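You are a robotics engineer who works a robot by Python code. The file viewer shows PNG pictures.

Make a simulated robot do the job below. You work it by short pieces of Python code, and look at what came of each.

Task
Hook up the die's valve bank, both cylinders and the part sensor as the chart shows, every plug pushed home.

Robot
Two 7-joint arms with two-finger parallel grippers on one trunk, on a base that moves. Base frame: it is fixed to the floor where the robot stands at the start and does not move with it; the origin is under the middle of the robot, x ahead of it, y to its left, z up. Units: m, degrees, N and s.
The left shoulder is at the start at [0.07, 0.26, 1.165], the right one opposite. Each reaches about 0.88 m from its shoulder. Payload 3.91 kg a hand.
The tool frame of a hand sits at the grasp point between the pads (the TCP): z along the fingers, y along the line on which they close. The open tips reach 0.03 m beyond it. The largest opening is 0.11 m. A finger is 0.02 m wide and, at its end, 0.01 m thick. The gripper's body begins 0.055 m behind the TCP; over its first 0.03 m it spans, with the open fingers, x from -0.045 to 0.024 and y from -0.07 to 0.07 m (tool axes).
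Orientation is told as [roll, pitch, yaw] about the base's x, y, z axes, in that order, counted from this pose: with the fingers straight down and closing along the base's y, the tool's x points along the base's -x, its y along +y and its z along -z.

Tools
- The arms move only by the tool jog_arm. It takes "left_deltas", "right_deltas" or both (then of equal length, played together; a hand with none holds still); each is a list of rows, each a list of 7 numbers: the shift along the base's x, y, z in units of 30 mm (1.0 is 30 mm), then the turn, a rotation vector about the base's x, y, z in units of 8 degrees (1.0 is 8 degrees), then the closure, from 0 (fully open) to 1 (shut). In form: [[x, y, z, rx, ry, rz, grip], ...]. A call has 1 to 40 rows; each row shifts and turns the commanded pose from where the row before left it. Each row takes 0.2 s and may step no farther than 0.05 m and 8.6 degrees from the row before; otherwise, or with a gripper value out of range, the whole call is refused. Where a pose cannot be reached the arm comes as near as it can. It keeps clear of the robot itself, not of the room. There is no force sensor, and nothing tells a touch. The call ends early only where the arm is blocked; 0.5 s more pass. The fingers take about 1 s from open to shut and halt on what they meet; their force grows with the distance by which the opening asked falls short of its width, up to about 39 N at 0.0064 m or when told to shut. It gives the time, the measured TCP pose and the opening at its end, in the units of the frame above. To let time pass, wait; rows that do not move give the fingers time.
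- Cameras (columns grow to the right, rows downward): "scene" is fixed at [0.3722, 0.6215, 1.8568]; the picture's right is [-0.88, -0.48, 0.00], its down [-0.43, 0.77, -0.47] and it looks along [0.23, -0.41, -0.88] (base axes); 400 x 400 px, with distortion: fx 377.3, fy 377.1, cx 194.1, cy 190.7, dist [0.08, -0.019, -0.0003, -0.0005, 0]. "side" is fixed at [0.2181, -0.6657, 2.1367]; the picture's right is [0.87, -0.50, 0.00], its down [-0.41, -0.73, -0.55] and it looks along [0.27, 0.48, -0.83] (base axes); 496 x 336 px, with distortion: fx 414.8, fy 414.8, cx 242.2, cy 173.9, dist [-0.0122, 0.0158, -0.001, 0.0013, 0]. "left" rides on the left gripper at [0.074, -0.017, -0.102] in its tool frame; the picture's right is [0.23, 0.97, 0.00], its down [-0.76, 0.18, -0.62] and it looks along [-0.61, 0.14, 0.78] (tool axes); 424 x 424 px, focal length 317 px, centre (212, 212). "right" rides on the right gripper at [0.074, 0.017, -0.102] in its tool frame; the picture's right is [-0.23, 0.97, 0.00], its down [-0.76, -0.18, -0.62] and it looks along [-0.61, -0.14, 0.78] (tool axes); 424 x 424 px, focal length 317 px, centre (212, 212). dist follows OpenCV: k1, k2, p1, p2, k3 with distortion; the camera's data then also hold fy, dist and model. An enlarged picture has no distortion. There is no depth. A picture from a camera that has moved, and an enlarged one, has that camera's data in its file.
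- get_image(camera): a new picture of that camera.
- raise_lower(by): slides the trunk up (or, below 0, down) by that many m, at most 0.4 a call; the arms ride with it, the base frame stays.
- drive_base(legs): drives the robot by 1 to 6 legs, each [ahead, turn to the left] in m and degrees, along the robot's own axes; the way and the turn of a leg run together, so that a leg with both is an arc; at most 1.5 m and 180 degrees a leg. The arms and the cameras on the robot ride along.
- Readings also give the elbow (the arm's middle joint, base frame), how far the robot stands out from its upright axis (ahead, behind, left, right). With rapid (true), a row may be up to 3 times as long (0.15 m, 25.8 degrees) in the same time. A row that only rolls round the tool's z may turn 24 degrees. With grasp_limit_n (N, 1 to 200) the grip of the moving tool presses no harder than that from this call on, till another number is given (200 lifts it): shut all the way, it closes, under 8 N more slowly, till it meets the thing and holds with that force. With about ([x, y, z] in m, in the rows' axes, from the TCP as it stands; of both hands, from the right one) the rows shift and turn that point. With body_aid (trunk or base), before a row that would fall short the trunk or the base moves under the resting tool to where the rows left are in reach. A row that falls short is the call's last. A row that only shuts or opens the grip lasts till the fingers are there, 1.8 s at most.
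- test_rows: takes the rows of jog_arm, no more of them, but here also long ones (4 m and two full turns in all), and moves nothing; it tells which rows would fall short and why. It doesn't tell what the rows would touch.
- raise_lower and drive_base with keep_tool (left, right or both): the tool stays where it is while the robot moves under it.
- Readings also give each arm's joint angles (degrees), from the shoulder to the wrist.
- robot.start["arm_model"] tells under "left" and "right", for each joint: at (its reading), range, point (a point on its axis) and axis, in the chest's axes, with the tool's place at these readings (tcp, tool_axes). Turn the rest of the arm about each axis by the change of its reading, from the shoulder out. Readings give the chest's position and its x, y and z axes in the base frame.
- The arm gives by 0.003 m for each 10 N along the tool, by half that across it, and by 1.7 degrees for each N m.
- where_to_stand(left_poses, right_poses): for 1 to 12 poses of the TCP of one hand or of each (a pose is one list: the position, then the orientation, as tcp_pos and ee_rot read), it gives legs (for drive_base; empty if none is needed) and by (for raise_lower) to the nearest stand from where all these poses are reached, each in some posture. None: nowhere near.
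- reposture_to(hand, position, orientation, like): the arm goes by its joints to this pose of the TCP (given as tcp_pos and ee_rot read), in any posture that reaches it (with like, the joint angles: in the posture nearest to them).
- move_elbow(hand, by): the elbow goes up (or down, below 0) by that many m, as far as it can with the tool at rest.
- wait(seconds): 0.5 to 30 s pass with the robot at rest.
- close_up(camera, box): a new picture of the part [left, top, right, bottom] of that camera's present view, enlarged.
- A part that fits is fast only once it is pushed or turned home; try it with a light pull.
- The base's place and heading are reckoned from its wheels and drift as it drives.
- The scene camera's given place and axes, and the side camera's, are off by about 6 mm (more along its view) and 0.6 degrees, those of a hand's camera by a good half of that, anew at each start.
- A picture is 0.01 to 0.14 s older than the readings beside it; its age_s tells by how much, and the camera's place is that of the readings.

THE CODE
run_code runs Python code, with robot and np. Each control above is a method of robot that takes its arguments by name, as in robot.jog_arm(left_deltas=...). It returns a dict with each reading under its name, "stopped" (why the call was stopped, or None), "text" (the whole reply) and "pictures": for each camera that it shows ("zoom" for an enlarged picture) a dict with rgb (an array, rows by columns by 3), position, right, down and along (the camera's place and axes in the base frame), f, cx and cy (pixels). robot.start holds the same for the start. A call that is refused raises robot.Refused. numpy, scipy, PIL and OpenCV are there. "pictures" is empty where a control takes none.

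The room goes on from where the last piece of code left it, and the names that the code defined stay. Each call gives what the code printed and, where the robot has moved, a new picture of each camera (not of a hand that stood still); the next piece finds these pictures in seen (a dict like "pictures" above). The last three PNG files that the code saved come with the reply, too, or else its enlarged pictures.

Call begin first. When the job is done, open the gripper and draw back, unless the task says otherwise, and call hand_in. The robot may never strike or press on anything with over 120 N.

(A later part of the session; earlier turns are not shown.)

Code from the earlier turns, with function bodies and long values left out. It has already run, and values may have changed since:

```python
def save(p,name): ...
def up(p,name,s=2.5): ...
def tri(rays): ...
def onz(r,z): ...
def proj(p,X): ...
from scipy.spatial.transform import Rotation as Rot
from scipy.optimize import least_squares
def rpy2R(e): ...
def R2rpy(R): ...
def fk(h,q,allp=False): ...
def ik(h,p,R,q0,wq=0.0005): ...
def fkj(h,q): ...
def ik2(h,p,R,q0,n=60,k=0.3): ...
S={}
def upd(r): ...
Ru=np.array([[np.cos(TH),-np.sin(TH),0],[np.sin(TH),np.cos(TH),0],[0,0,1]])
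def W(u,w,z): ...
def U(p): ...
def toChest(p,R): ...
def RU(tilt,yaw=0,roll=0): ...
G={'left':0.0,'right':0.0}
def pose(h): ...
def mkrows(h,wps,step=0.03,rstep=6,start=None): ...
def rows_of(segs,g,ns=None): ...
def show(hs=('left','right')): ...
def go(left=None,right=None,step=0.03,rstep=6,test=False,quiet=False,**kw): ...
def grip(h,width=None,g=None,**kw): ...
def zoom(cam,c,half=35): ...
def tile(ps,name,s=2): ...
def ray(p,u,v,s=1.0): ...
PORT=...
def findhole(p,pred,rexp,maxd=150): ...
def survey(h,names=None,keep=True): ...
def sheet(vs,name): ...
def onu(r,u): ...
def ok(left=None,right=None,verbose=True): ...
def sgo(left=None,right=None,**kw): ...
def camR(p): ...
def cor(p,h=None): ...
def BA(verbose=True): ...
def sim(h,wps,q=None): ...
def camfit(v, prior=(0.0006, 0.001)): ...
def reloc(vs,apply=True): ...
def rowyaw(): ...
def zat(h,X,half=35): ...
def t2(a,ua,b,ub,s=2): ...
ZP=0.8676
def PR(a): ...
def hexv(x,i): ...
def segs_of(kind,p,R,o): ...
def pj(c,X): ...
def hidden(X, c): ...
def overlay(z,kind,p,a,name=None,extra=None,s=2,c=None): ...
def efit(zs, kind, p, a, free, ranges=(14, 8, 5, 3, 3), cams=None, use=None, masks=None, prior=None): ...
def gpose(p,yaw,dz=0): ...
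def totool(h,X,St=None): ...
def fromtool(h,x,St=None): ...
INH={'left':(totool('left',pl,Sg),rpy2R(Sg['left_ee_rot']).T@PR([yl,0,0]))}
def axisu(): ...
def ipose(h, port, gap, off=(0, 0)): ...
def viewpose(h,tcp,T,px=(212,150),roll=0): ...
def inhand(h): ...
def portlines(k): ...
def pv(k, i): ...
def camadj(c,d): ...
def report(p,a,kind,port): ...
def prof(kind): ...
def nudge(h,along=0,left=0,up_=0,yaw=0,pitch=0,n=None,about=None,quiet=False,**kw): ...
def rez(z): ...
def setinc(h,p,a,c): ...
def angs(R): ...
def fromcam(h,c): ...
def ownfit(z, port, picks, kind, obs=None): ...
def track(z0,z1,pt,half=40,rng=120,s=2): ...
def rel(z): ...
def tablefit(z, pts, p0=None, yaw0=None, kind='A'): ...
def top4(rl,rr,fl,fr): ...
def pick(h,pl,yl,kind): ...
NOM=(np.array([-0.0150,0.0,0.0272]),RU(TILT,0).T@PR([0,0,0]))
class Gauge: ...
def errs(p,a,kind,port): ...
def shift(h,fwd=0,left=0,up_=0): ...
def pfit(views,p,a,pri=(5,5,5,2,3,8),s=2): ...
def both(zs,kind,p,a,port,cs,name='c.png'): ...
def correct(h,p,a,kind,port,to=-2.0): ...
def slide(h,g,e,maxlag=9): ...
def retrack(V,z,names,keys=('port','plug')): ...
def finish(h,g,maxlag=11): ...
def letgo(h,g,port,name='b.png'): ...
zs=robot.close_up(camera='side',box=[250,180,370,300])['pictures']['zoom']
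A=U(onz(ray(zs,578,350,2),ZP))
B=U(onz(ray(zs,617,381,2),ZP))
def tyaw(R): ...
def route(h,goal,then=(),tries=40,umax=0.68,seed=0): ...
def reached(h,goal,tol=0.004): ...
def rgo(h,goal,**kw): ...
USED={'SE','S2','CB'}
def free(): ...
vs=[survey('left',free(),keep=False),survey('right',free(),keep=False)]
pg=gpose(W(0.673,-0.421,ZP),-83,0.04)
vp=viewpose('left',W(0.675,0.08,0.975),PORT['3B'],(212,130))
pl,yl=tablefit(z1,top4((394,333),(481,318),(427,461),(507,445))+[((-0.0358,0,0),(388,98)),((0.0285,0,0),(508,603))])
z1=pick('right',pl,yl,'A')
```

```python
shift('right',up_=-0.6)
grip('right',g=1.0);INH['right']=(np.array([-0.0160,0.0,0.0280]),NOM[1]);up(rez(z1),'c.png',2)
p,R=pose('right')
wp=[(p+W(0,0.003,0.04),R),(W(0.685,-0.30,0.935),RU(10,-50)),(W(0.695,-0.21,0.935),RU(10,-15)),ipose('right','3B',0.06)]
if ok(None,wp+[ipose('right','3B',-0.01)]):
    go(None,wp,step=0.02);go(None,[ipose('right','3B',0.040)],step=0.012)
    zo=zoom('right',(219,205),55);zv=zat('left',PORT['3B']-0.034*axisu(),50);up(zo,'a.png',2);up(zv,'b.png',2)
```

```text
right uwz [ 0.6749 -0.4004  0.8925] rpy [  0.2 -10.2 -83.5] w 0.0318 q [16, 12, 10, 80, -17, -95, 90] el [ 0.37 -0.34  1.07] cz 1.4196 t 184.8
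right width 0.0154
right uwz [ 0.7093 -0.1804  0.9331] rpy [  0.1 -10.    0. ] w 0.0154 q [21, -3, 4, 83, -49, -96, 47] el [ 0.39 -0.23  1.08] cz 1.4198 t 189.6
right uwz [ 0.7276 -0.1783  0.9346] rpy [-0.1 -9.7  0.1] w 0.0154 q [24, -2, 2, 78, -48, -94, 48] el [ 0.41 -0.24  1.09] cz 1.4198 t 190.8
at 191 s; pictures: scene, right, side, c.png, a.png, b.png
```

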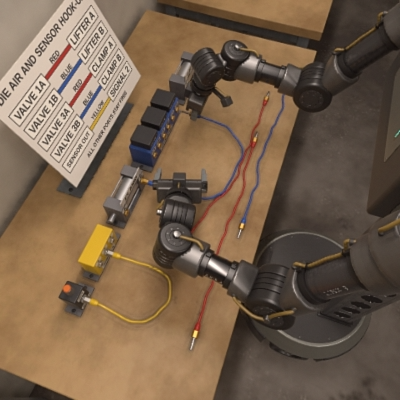

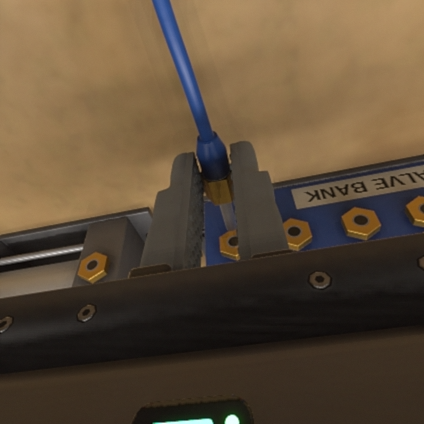

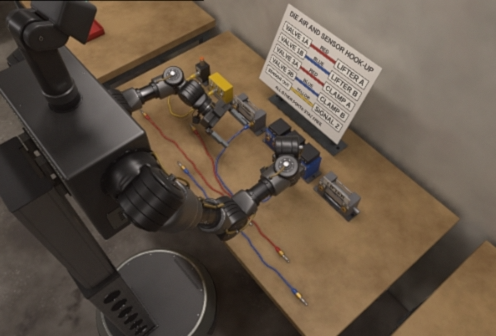

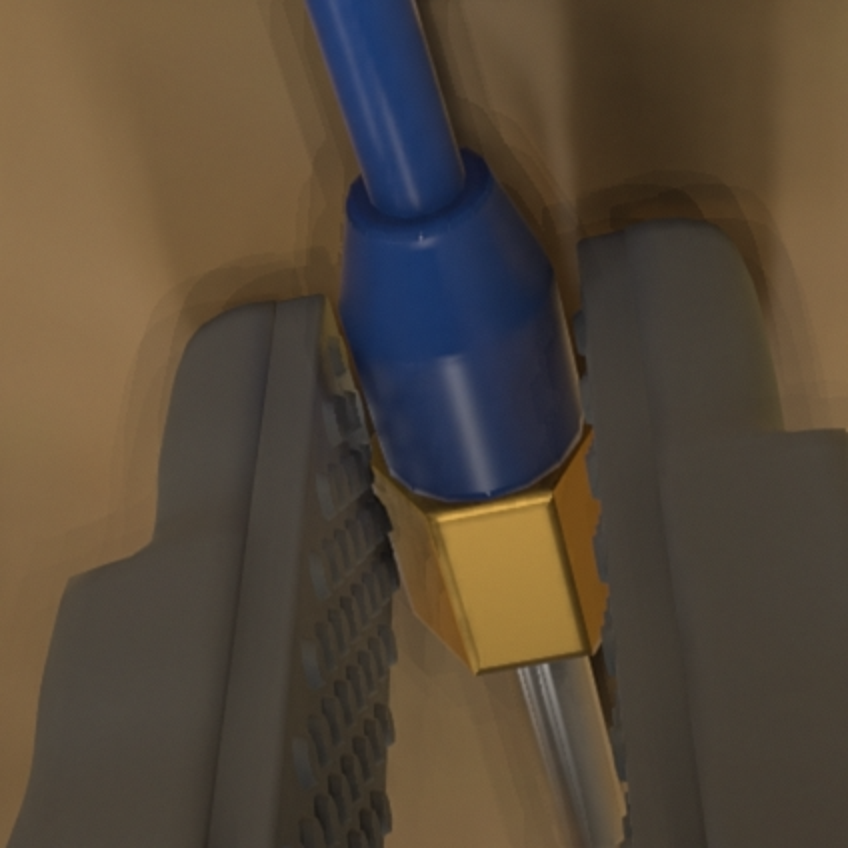

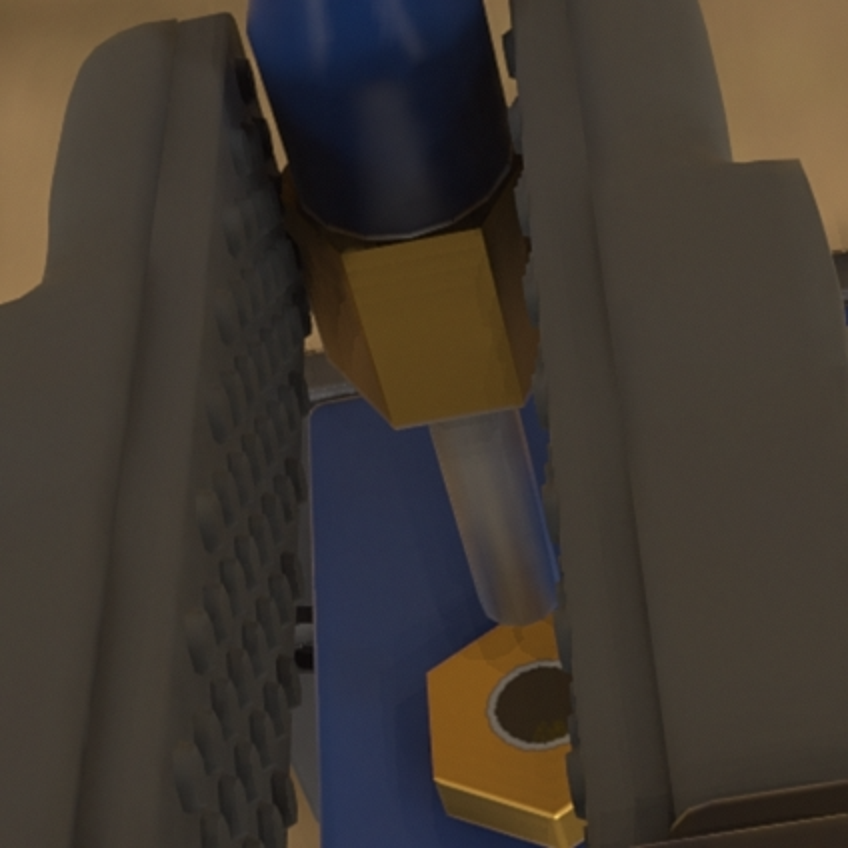

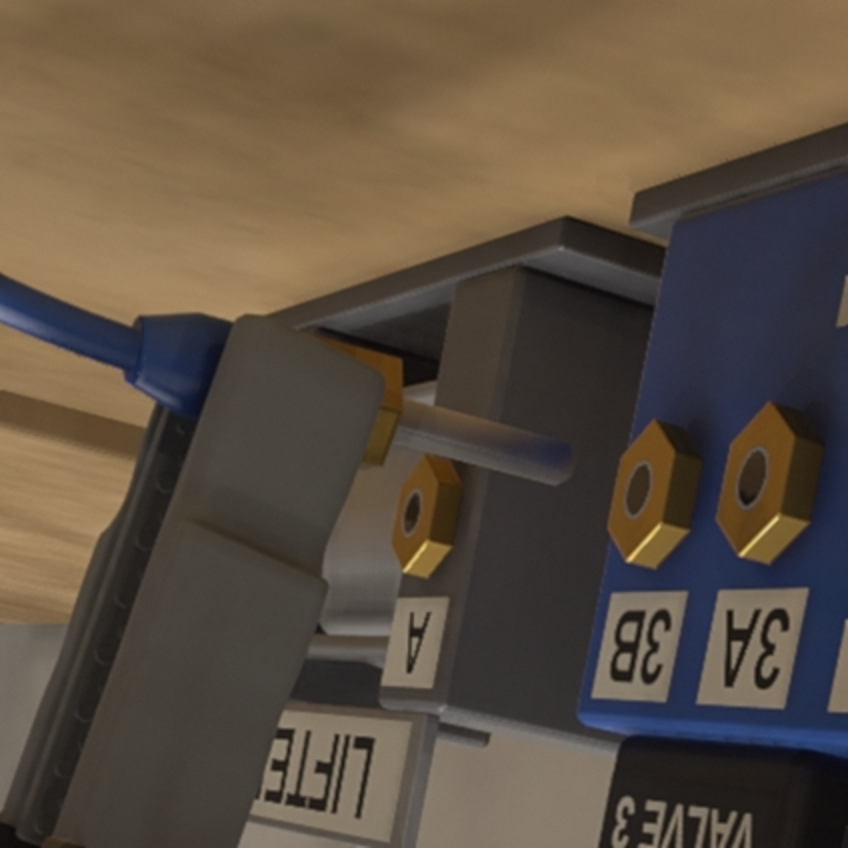

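```python
def sv(h,names): return survey(h,names,keep=False)['obs']
oo=sv('right',['LA','3A','2B']);ov=sv('left',['3A','2B','2A','1B','1A']);print(list(oo),list(ov))
Vo={'z':zo,'obs':oo,'plug':top4((341,254),(483,228),(394,430),(524,406)),'edge':[(433,440),(478,598),(523,420),(555,570)],'port':[(pv('3B',4),(427,674)),(pv('3B',5),(434,778)),(pv('3B',0),(555,817))]}
Vv={'z':zv,'obs':ov,'plug':[((0.0295,0,0),(570,463)),((-0.0358,0,0),(132,350)),(hexv(0,5),(402,359)),(hexv(0,0),(402,409)),(hexv(0,1),(384,463))],'port':[(pv('3B','c'),(638,489)),(pv('3B',3),(655,419)),(pv('3B',0),(625,561)),(pv('3B',1),(659,526)),(pv('LA','c'),(412,513))]}
p,a,cs=pfit([Vo,Vv],*inhand('right'));report(p,a,'A','3B');setinc('right',p,a,cs[0]);both((zo,zv),'A',p,a,'3B',cs)
def remeasure(h,port,names,zv,cv,pv0,av0,lab,boot,kind='A'):
    # own camera from nearby ports; height and depth from the boot's shift in the side view
    zo_=zoom(h,(205,200) if h=='left' else (219,205),55);oo=sv(h,names);c=cor(zo_);z=rez(zv)
    dl,q1=track(zv,z,lab,40,45);db,q2=track(zv,z,boot,32,200);B0=pj(cv,pv0+PR(av0)@np.array([-0.0358,0,0]))[0]*2+db-dl
    def f(d):
        cc=camadj(c,np.r_[d[:3]/1000,np.radians(d[3:])]);r=[]
        for k,m in oo.items():
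            e=camR(cc).T@(PORT[k]-cc['position']);r+=list((e[:2]/e[2]-m)*1921/1.5)
        p,a=fromcam(h,cc);r+=list((pj(cv,p+PR(a)@np.array([-0.0358,0,0]))[0]*2-B0)/1.5)
        return np.r_[r,d[:3]/0.8,d[3:]/0.08]
    s=least_squares(f,np.zeros(6));d=s.x;cc=camadj(c,np.r_[d[:3]/1000,np.radians(d[3:])]);p,a=fromcam(h,cc)
    print('remeasure',list(oo),'q %.2f %.2f'%(q1,q2),'cost %.1f'%s.cost,np.round(errs(p,a,kind,port),2),np.round(a-[rowyaw(),0,0],2))
    return p,a,zo_,z,np.array(boot)+db
def align(h,port,names,zv,cv,p,a,lab,boot,kind='A'):
    p0,a0=p,a
    correct(h,p,a,kind,port,-2.5)
    for i in range(4):
        p,a,zo_,z,b=remeasure(h,port,names,zv,cv,p0,a0,lab,boot,kind);e=errs(p,a,kind,port)
        if abs(e[1])<0.55 and abs(e[2])<0.55 or i==3:break
        k=lambda x:-np.sign(x)*max(abs(x)-0.3,0.7*abs(x)) if abs(x)>0.3 else 0
        nudge(h,left=k(e[1]),up_=k(e[2]),quiet=True)
    tile([zo_,z],'a.png');return p,a,zo_,z,b
p,a,zo,zv2,bt=align('right','3B',['LA','3A','2B'],zv,cs[1],p,a,(755,645),(185,362))
```

```text
['LA', '3A', '2B'] ['3A', '2B', '2A', '1B', '1A']
plug [ 747.37 -178.    908.7    -0.53   -1.     -0.42] sd [0.19 0.14 0.18 0.28 0.37 0.98]
cam [-0.01  0.49  0.11  0.07 -0.   -0.04 -0.52  0.54 -0.59 -0.    0.04 -0.03]
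res [ 0.1 -0.7  0.3  0.6 -0.   0.1  1.6 -0.  -1.4  0.3  1.4 -0.9 -0.7 -0.1  0.5  0.7  2.4  0.  -0.4 -0.5  0.1  0.3  0.   0.6  0.1  0.4 -0.8 -0.2  0.2  0.1  0.
 -1.1  0.7 -0.2 -0.3  0.1  0.9 -0.1 -0.6  0.4  0.3  0.4 -0.2  0.3 -0.4 -0.3 -0.6  0.3 -0.6  0.2 -0.9  0.3  3.2 -0.6]
face along -41.31 left 0.95 up -0.42
tip along -11.82 left 0.52 up -0.94
yaw err -0.84 pitch -1.00 roll -0.4
right uwz [ 0.7356 -0.1791  0.9337] rpy [ -0.3 -10.8   1.4] w 0.0154 q [25, -1, 1, 77, -47, -92, 48] el [ 0.42 -0.24  1.09] cz 1.4199 t 191.7
remeasure ['LA', '3A', '2B'] q 0.98 0.98 cost 1.3 [-3.17  1.06  0.15] [ 0.29  0.05 -0.53]
remeasure ['LA', '3A', '2B'] q 1.00 0.99 cost 1.4 [-2.54  0.07  0.03] [ 0.36  0.13 -0.46]
at 192 s; pictures: scene, right, side, c.png, a.png
```

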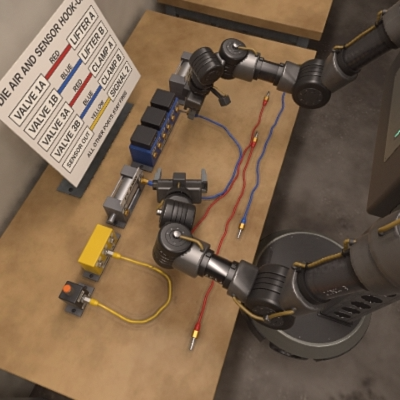

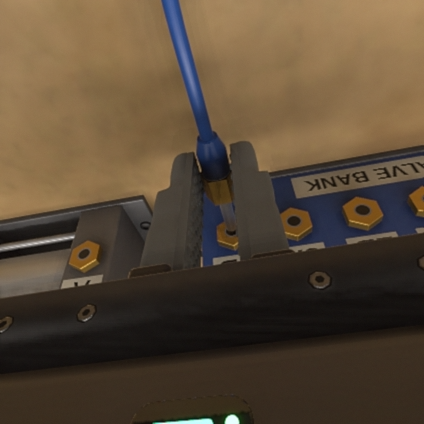

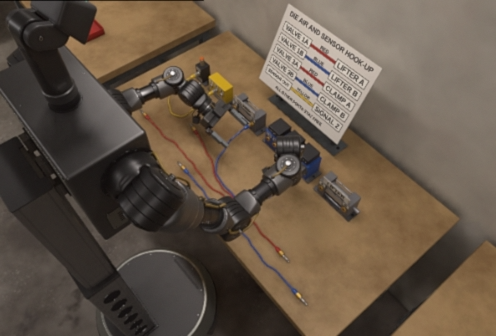

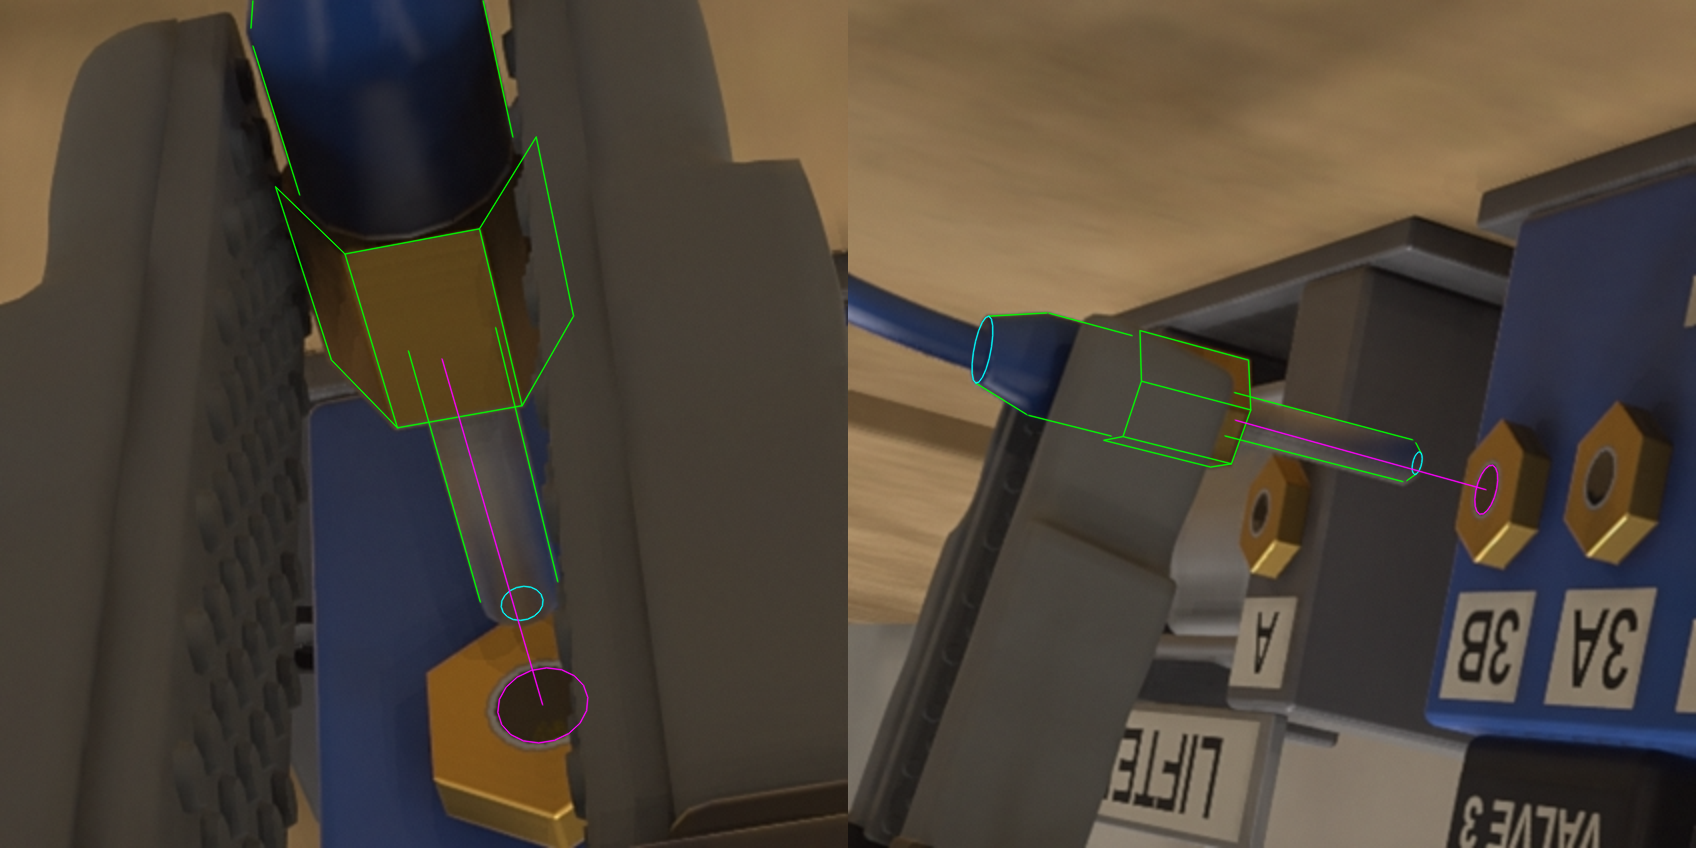

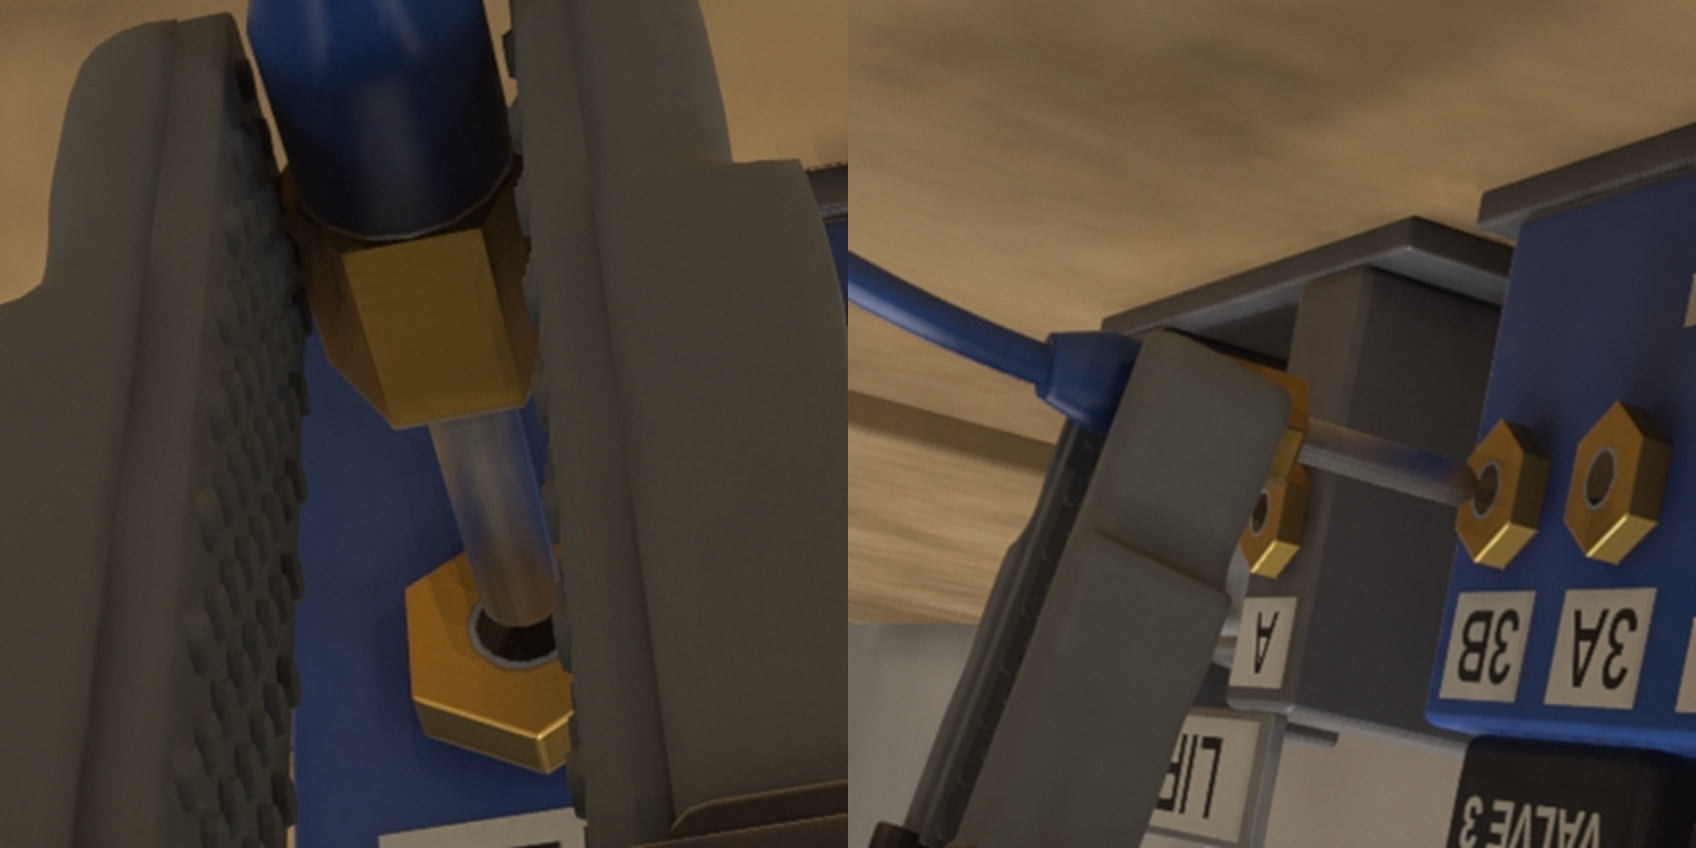

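```python
def slide(h,g,maxlag=9.5):
    last=g.gap=g.gap0;g.lag=0;still=0
    for i in range(18):
        d=5 if g.gap>6 and g.lag<5.5 else 2.5
        g.step(h,d)
        still=still+1 if last-g.gap<0.25 else 0;last=g.gap
        if g.lag>maxlag or (still>=2 and g.gap<1.5):break
g=Gauge(zv2,cs[1],p,a,'3B',(755,645),bt);slide('right',g)
tile([rez(zo),g.z],'a.png')
```

```text
cmd 5.0 gap 27.07 lag 0.0 dz -0.56 flex -0.1 q 1.00 0.99
cmd 10.0 gap 22.72 lag 0.7 dz -0.33 flex -0.6 q 0.98 0.99
cmd 15.0 gap 19.08 lag 2.0 dz -0.12 flex 4.0 q 0.99 0.98
cmd 20.0 gap 13.14 lag 1.1 dz 0.00 flex 0.2 q 0.98 0.97
cmd 25.0 gap 11.12 lag 4.1 dz 0.35 flex 8.0 q 0.99 0.95
cmd 30.0 gap 6.00 lag 4.0 dz 0.43 flex 6.0 q 0.99 0.92
cmd 32.5 gap 3.25 lag 3.7 dz 0.35 flex 9.3 q 0.97 0.91
cmd 35.0 gap 1.25 lag 4.2 dz 0.35 flex 10.0 q 0.99 0.92
cmd 37.5 gap -0.09 lag 5.4 dz 0.35 flex 11.1 q 0.97 0.90
cmd 40.0 gap -0.09 lag 7.9 dz 0.54 flex 17.3 q 0.97 0.90
cmd 42.5 gap -0.14 lag 10.3 dz 0.80 flex 25.5 q 0.96 0.87
at 200 s; pictures: scene, right, left, side, a.png
```

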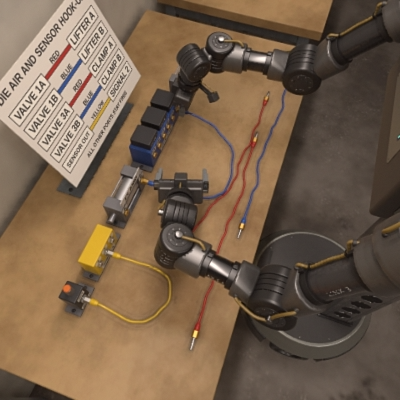

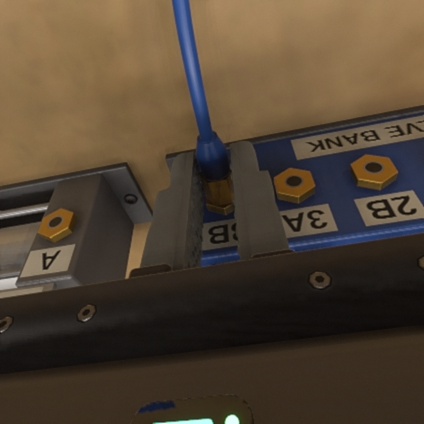

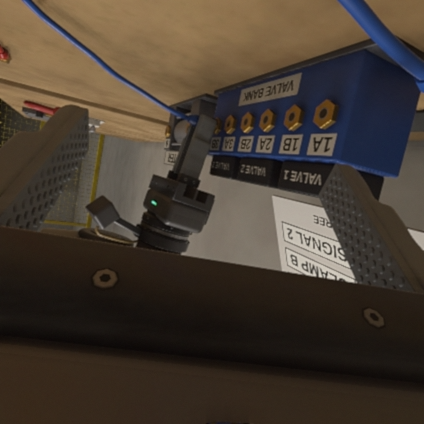

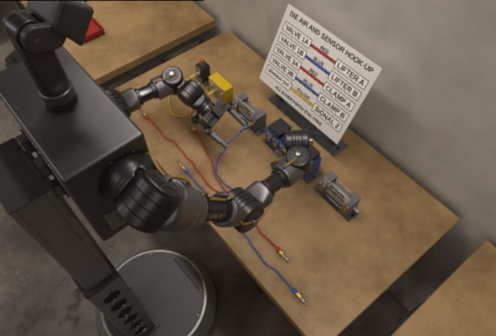

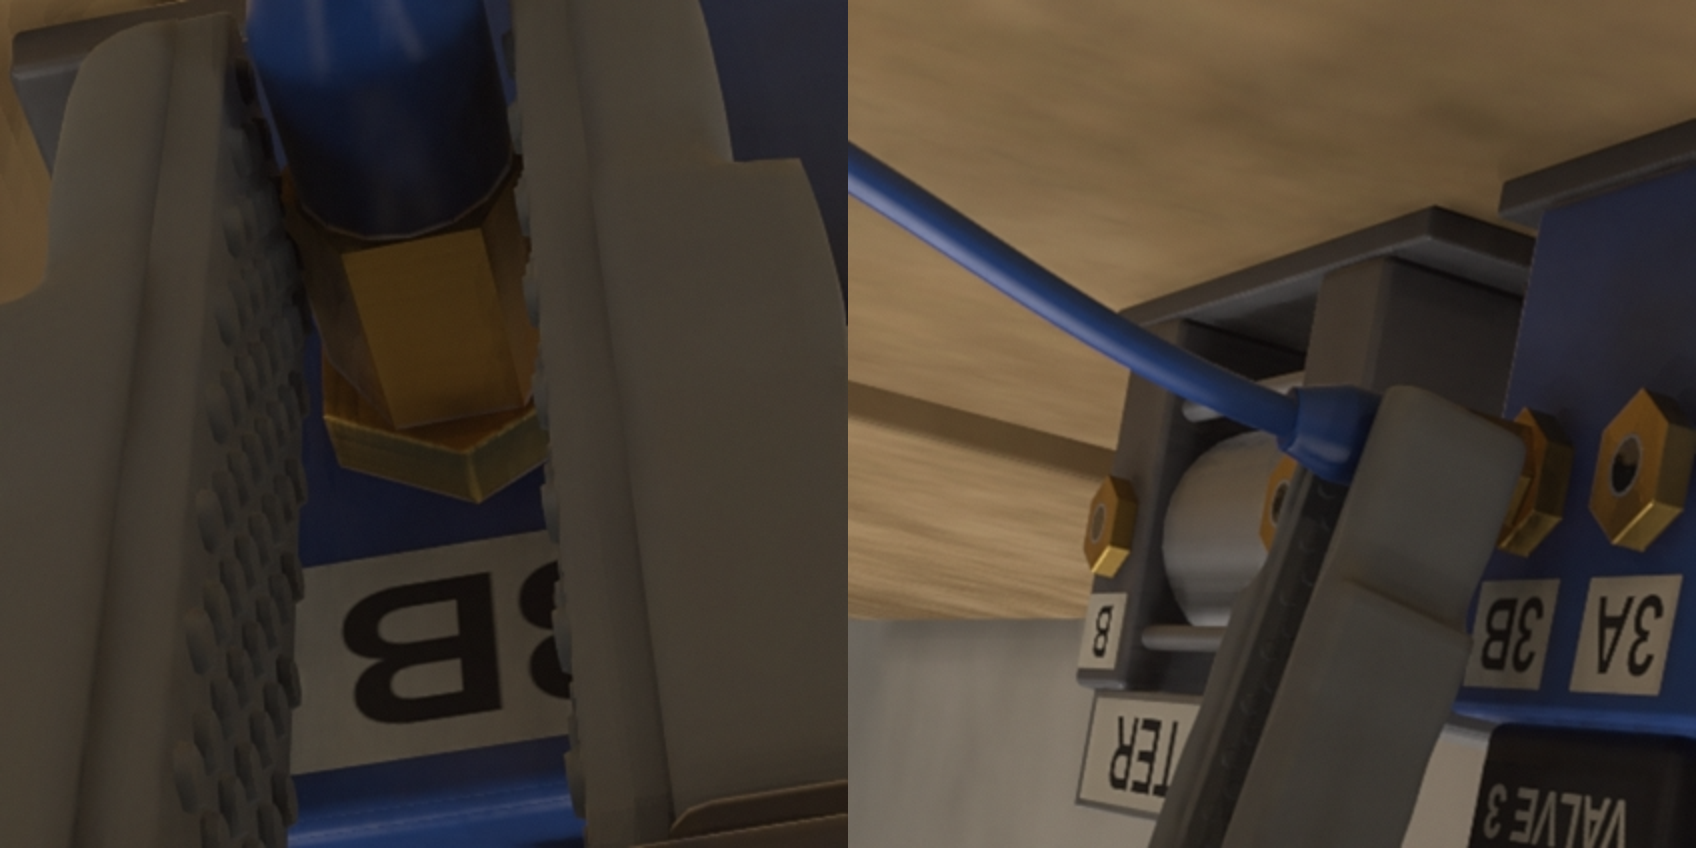

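```python
if letgo('right',g,'3B'):
    USED.add('3B')
    rgo('right',(W(0.66,-0.36,1.0),RU(35,-30)))
    rgo('left',(W(0.64,0.36,1.0),RU(35,20)))
    zs=robot.close_up(camera='side',box=[130,90,350,310])['pictures']['zoom'];up(zs,'a.png',2.5)
    zc=robot.close_up(camera='scene',box=[110,60,320,270])['pictures']['zoom'];up(zc,'c.png',2.5)
```

```text
cmd 29.7 gap -0.04 lag -2.4 dz -0.24 flex -7.8 q 0.98 0.92
cmd 34.7 gap -0.05 lag 2.6 dz 0.13 flex 6.1 q 0.99 0.91
cmd 32.1 gap -0.03 lag 0.0 dz 0.09 flex 0.1 q 0.99 0.90
right width 0.0274
right uwz [ 0.7475 -0.1794  0.9735] rpy [ -0.3 -19.9   0.3] w 0.0274 q [24, 1, -1, 86, -50, -90, 53] el [ 0.41 -0.25  1.09] cz 1.4198 t 205.5
cmd 32.1 gap 33.11 lag 33.2 dz 21.53 flex 2.3 q 0.99 0.76
route 0 [([0.68, -0.22, 0.98], [24.0, -7.0]), ([0.68, -0.27, 0.99], [27.0, -15.0]), ([0.68, -0.31, 0.99], [31.0, -22.0]), ([0.66, -0.36, 1.0], [35.0, -30.0])]
right uwz [ 0.6607 -0.3599  1.001 ] rpy [  0.3 -35.  -30. ] w 0.0274 q [5, 20, 2, 113, -42, -88, 77] el [ 0.29 -0.39  1.07] cz 1.4196 t 207.8
route 0 [([0.67, 0.15, 0.98], [53.0, -48.0]), ([0.66, 0.22, 0.99], [47.0, -25.0]), ([0.65, 0.29, 0.99], [41.0, -3.0]), ([0.64, 0.36, 1.0], [35.0, 20.0])]
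left uwz [0.6397 0.3604 1.0005] rpy [ -0.2 -35.2  20.4] w 0.1101 q [2, 14, 4, 115, -30, -83, 49] el [0.25 0.35 1.05] cz 1.4197 t 211.5
at 212 s; pictures: scene, right, left, side, b.png, a.png, c.png
```

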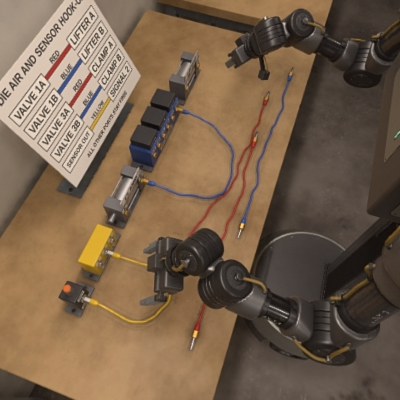

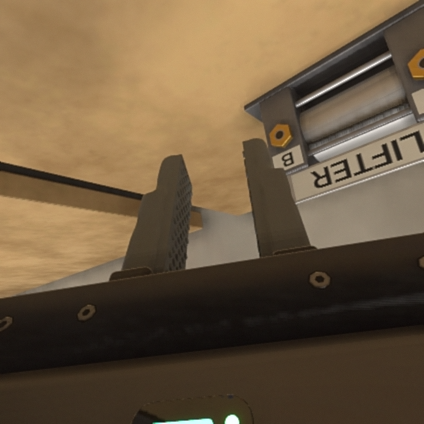

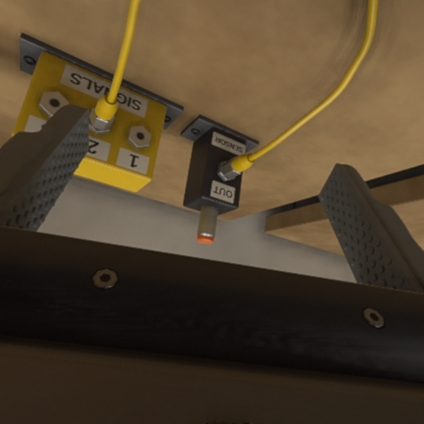

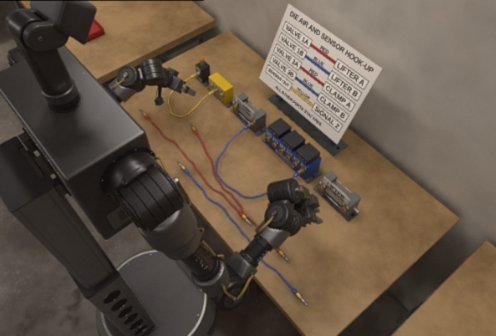

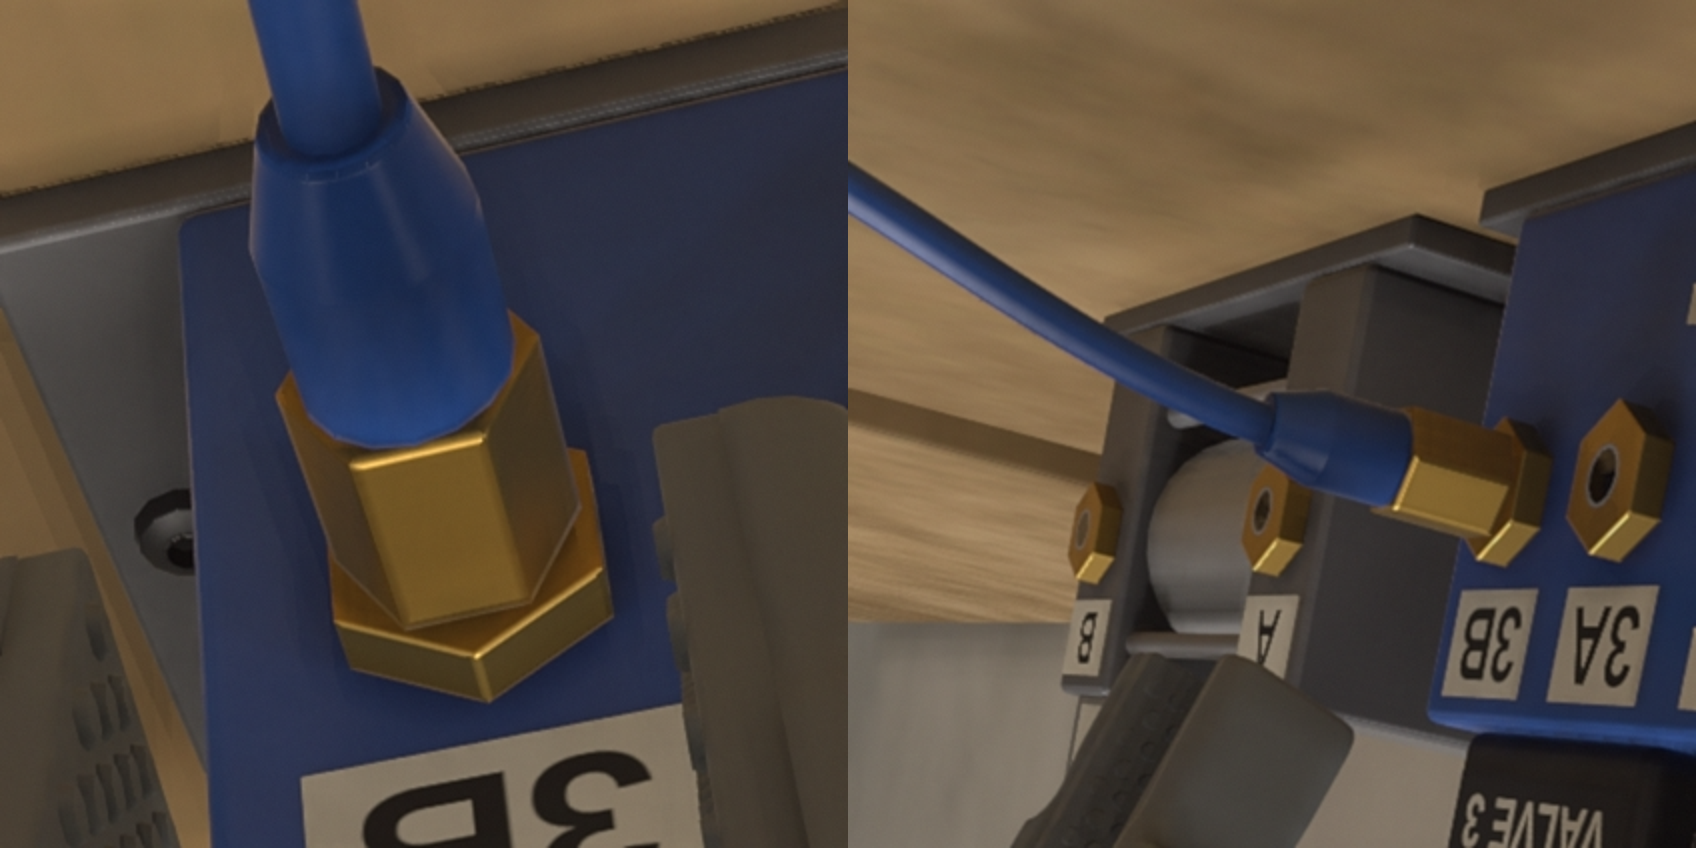

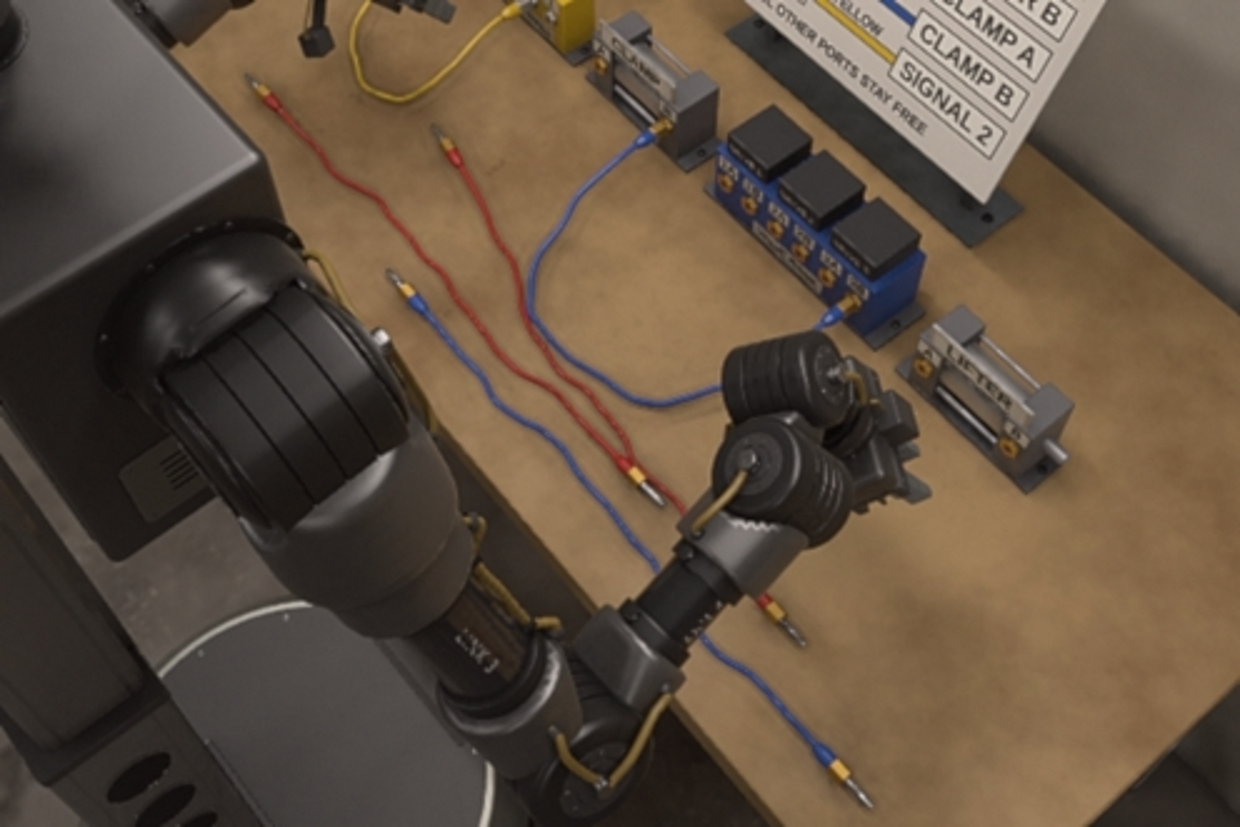

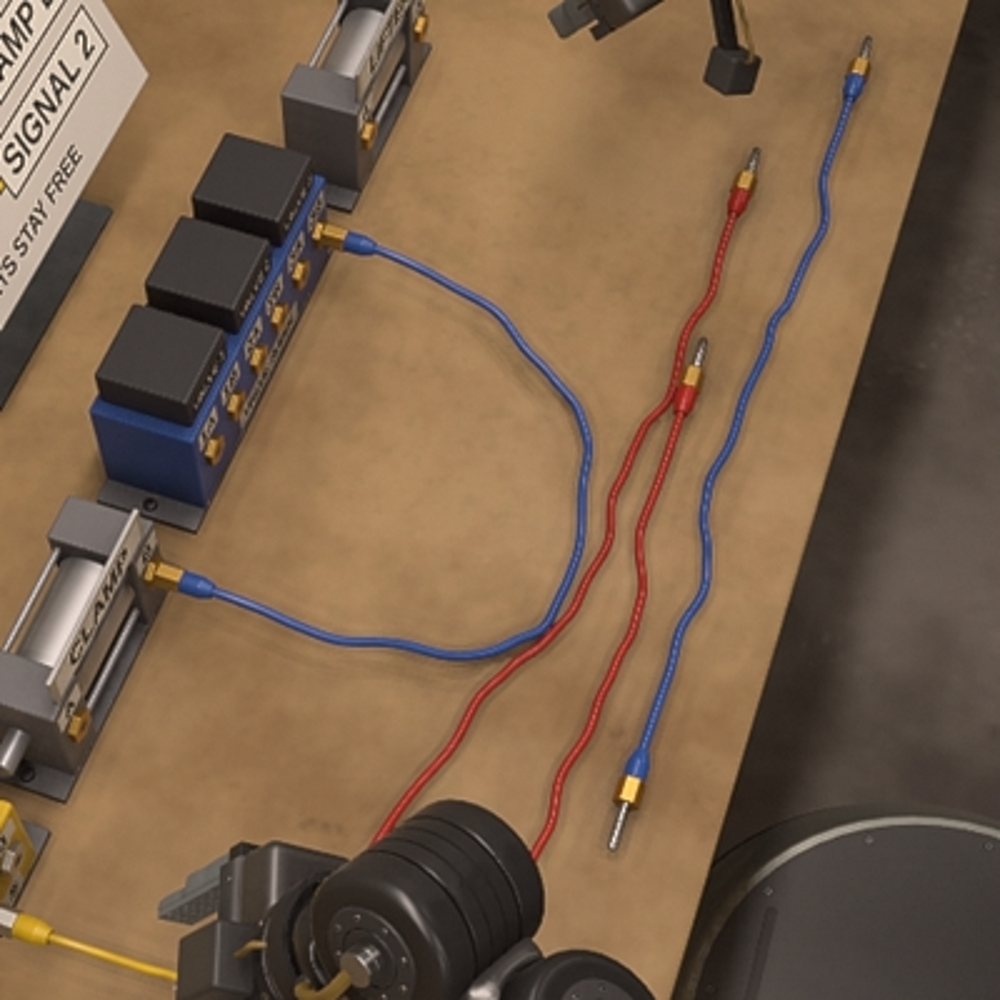

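```python
def sceneplug(z,hexpx,tailpx,s=2.5):
    A=U(onz(ray(z,*hexpx,s),ZP));B=U(onz(ray(z,*tailpx,s),ZP));d=(A-B)/np.linalg.norm(A-B);f=A+0.008*d;y=np.degrees(np.arctan2(d[1],d[0]));print(f,y);return Ru@f,y
p0,y0=sceneplug(zc,(745,182),(733,222));p0=p0+W(0,0.003,0)
G['right']=1-0.032/0.11
if rgo('right',gpose(p0,y0,0.04),then=[gpose(p0,y0,0)]):
    z1=zat('right',p0,75);up(z1,'a.png',2)
```

```text
[ 0.5343 -0.3702  0.8676] -88.03820500893845
route 0 [([0.63, -0.36, 0.98], [29.0, -45.0]), ([0.6, -0.35, 0.97], [23.0, -59.0]), ([0.57, -0.35, 0.95], [16.0, -74.0]), ([0.53, -0.35, 0.93], [10.0, -88.0])]
right uwz [ 0.5325 -0.351   0.9332] rpy [  0.3 -10.1 -88.1] w 0.0325 q [-4, 2, 16, 114, -22, -109, 95] el [ 0.24 -0.27  1.04] cz 1.4197 t 214.4
at 214 s; pictures: scene, right, side, a.png
```

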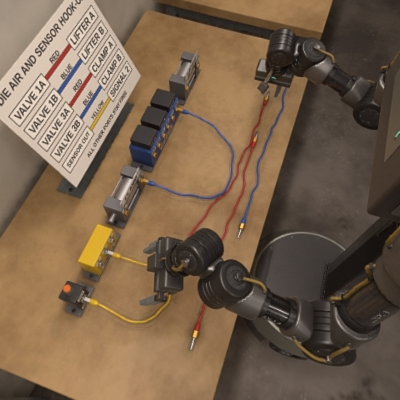

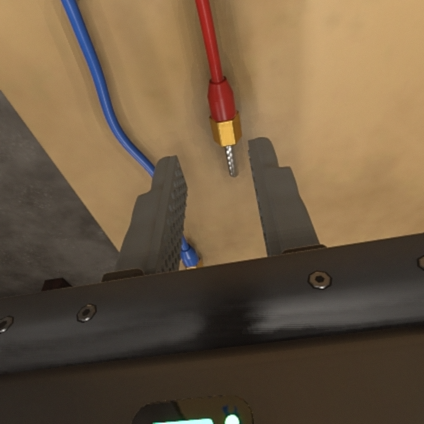

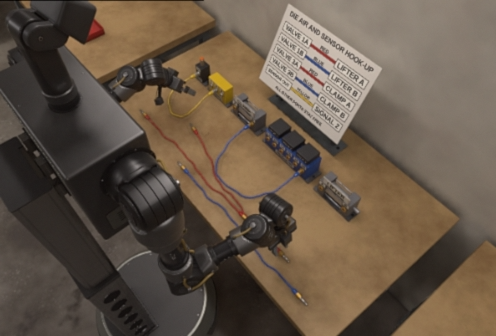

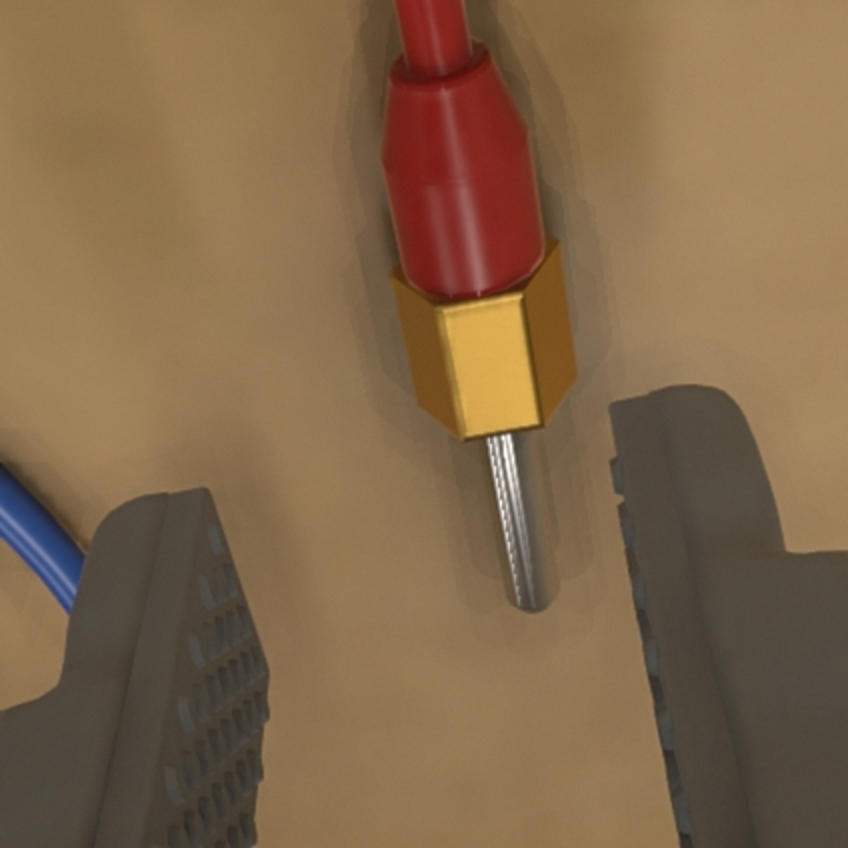

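```python
pl,yl=tablefit(z1,top4((436,305),(525,290),(462,441),(543,426))+[((-0.0358,0,0),(439,63)),((0.0285,0,0),(530,594))])
ZG=0.8926
z1=pick('right',pl,yl,'A')
```

```text
plug [ 542.1 -364.8  -90.3] res [-0.4  0.4 -2.3 -0.5  0.   1.7  0.4  2.4  0.8 -5.5  1.9  4.4]
right uwz [ 0.5426 -0.3452  0.8926] rpy [  0.2  -9.5 -90.2] w 0.0325 q [-3, 4, 12, 106, -21, -102, 102] el [ 0.24 -0.29  1.04] cz 1.4197 t 216.1
at 216 s; pictures: scene, right, side, a.png
```

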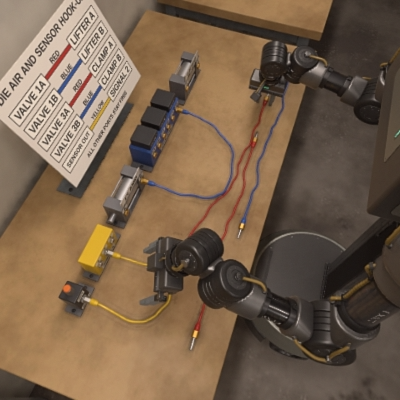

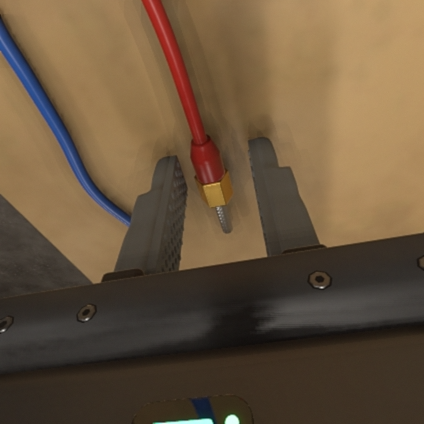

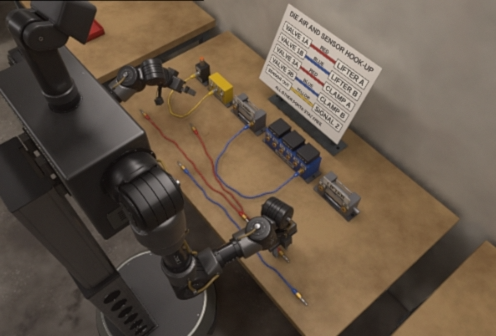

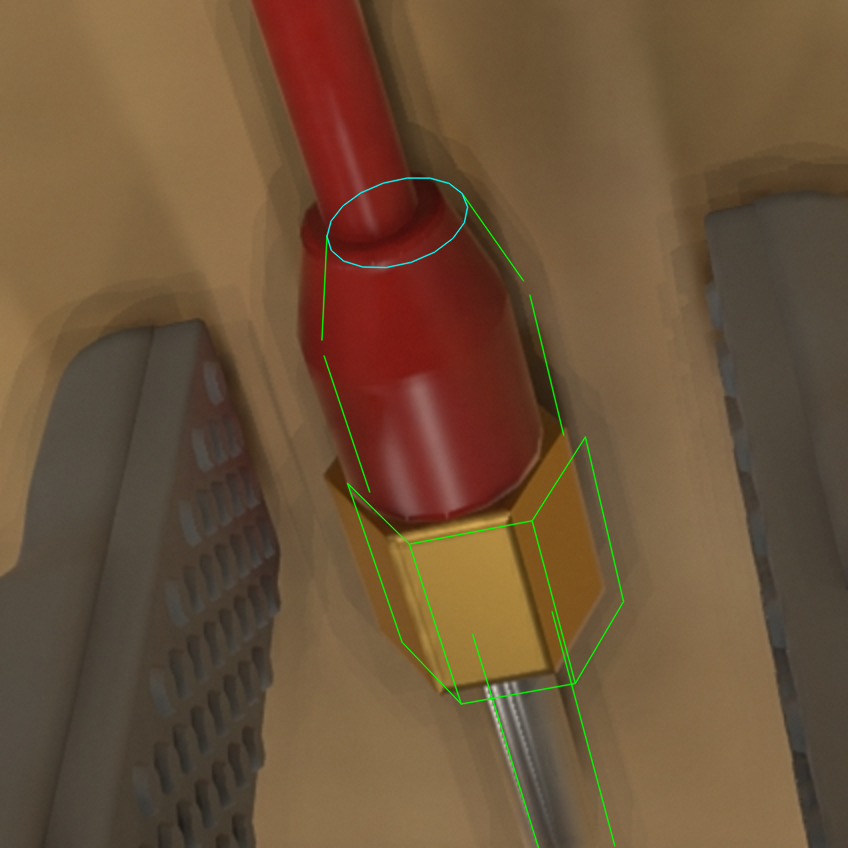

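```python
grip('right',g=1.0);INH['right']=(np.array([-0.0165,0.0,0.0280]),NOM[1])
p,R=pose('right')
wp=[(p+W(0.003,0,0.04),R),(W(0.62,-0.34,0.95),RU(14,-75)),(W(0.69,-0.31,0.945),RU(12,-40)),ipose('right','LA',0.06)]
if ok(None,wp+[ipose('right','LA',-0.01)]):
    go(None,wp,step=0.02);go(None,[ipose('right','LA',0.040)],step=0.012)
    vp=viewpose('left',W(0.675,-0.01,0.975),PORT['LA'],(212,130));rgo('left',vp)
    zo=zoom('right',(219,205),55);zv=zat('left',PORT['LA']-0.034*axisu(),50);up(zo,'a.png',2);up(zv,'b.png',2)
```

```text
right width 0.0158
right uwz [ 0.7086 -0.2717  0.9324] rpy [-0.1 -9.5  0.3] w 0.0158 q [21, -2, 19, 84, -51, -97, 34] el [ 0.39 -0.25  1.07] cz 1.4196 t 221.4
right uwz [ 0.7274 -0.2725  0.9341] rpy [ -0.  -10.    0.4] w 0.0158 q [24, 1, 17, 79, -55, -94, 40] el [ 0.41 -0.26  1.08] cz 1.4199 t 222.3
route 0 [([0.65, 0.27, 0.99], [41.0, -2.0]), ([0.66, 0.17, 0.99], [47.0, -25.0]), ([0.67, 0.08, 0.98], [53.0, -48.0]), ([0.68, -0.01, 0.98], [59.0, -71.0])]
left uwz [ 0.6776 -0.0093  0.9759] rpy [  0.5 -59.  -71.6] w 0.1101 q [24, 7, -26, 79, -58, -23, 17] el [0.39 0.3  1.08] cz 1.4199 t 225.9
at 226 s; pictures: scene, right, left, side, a.png, b.png
```

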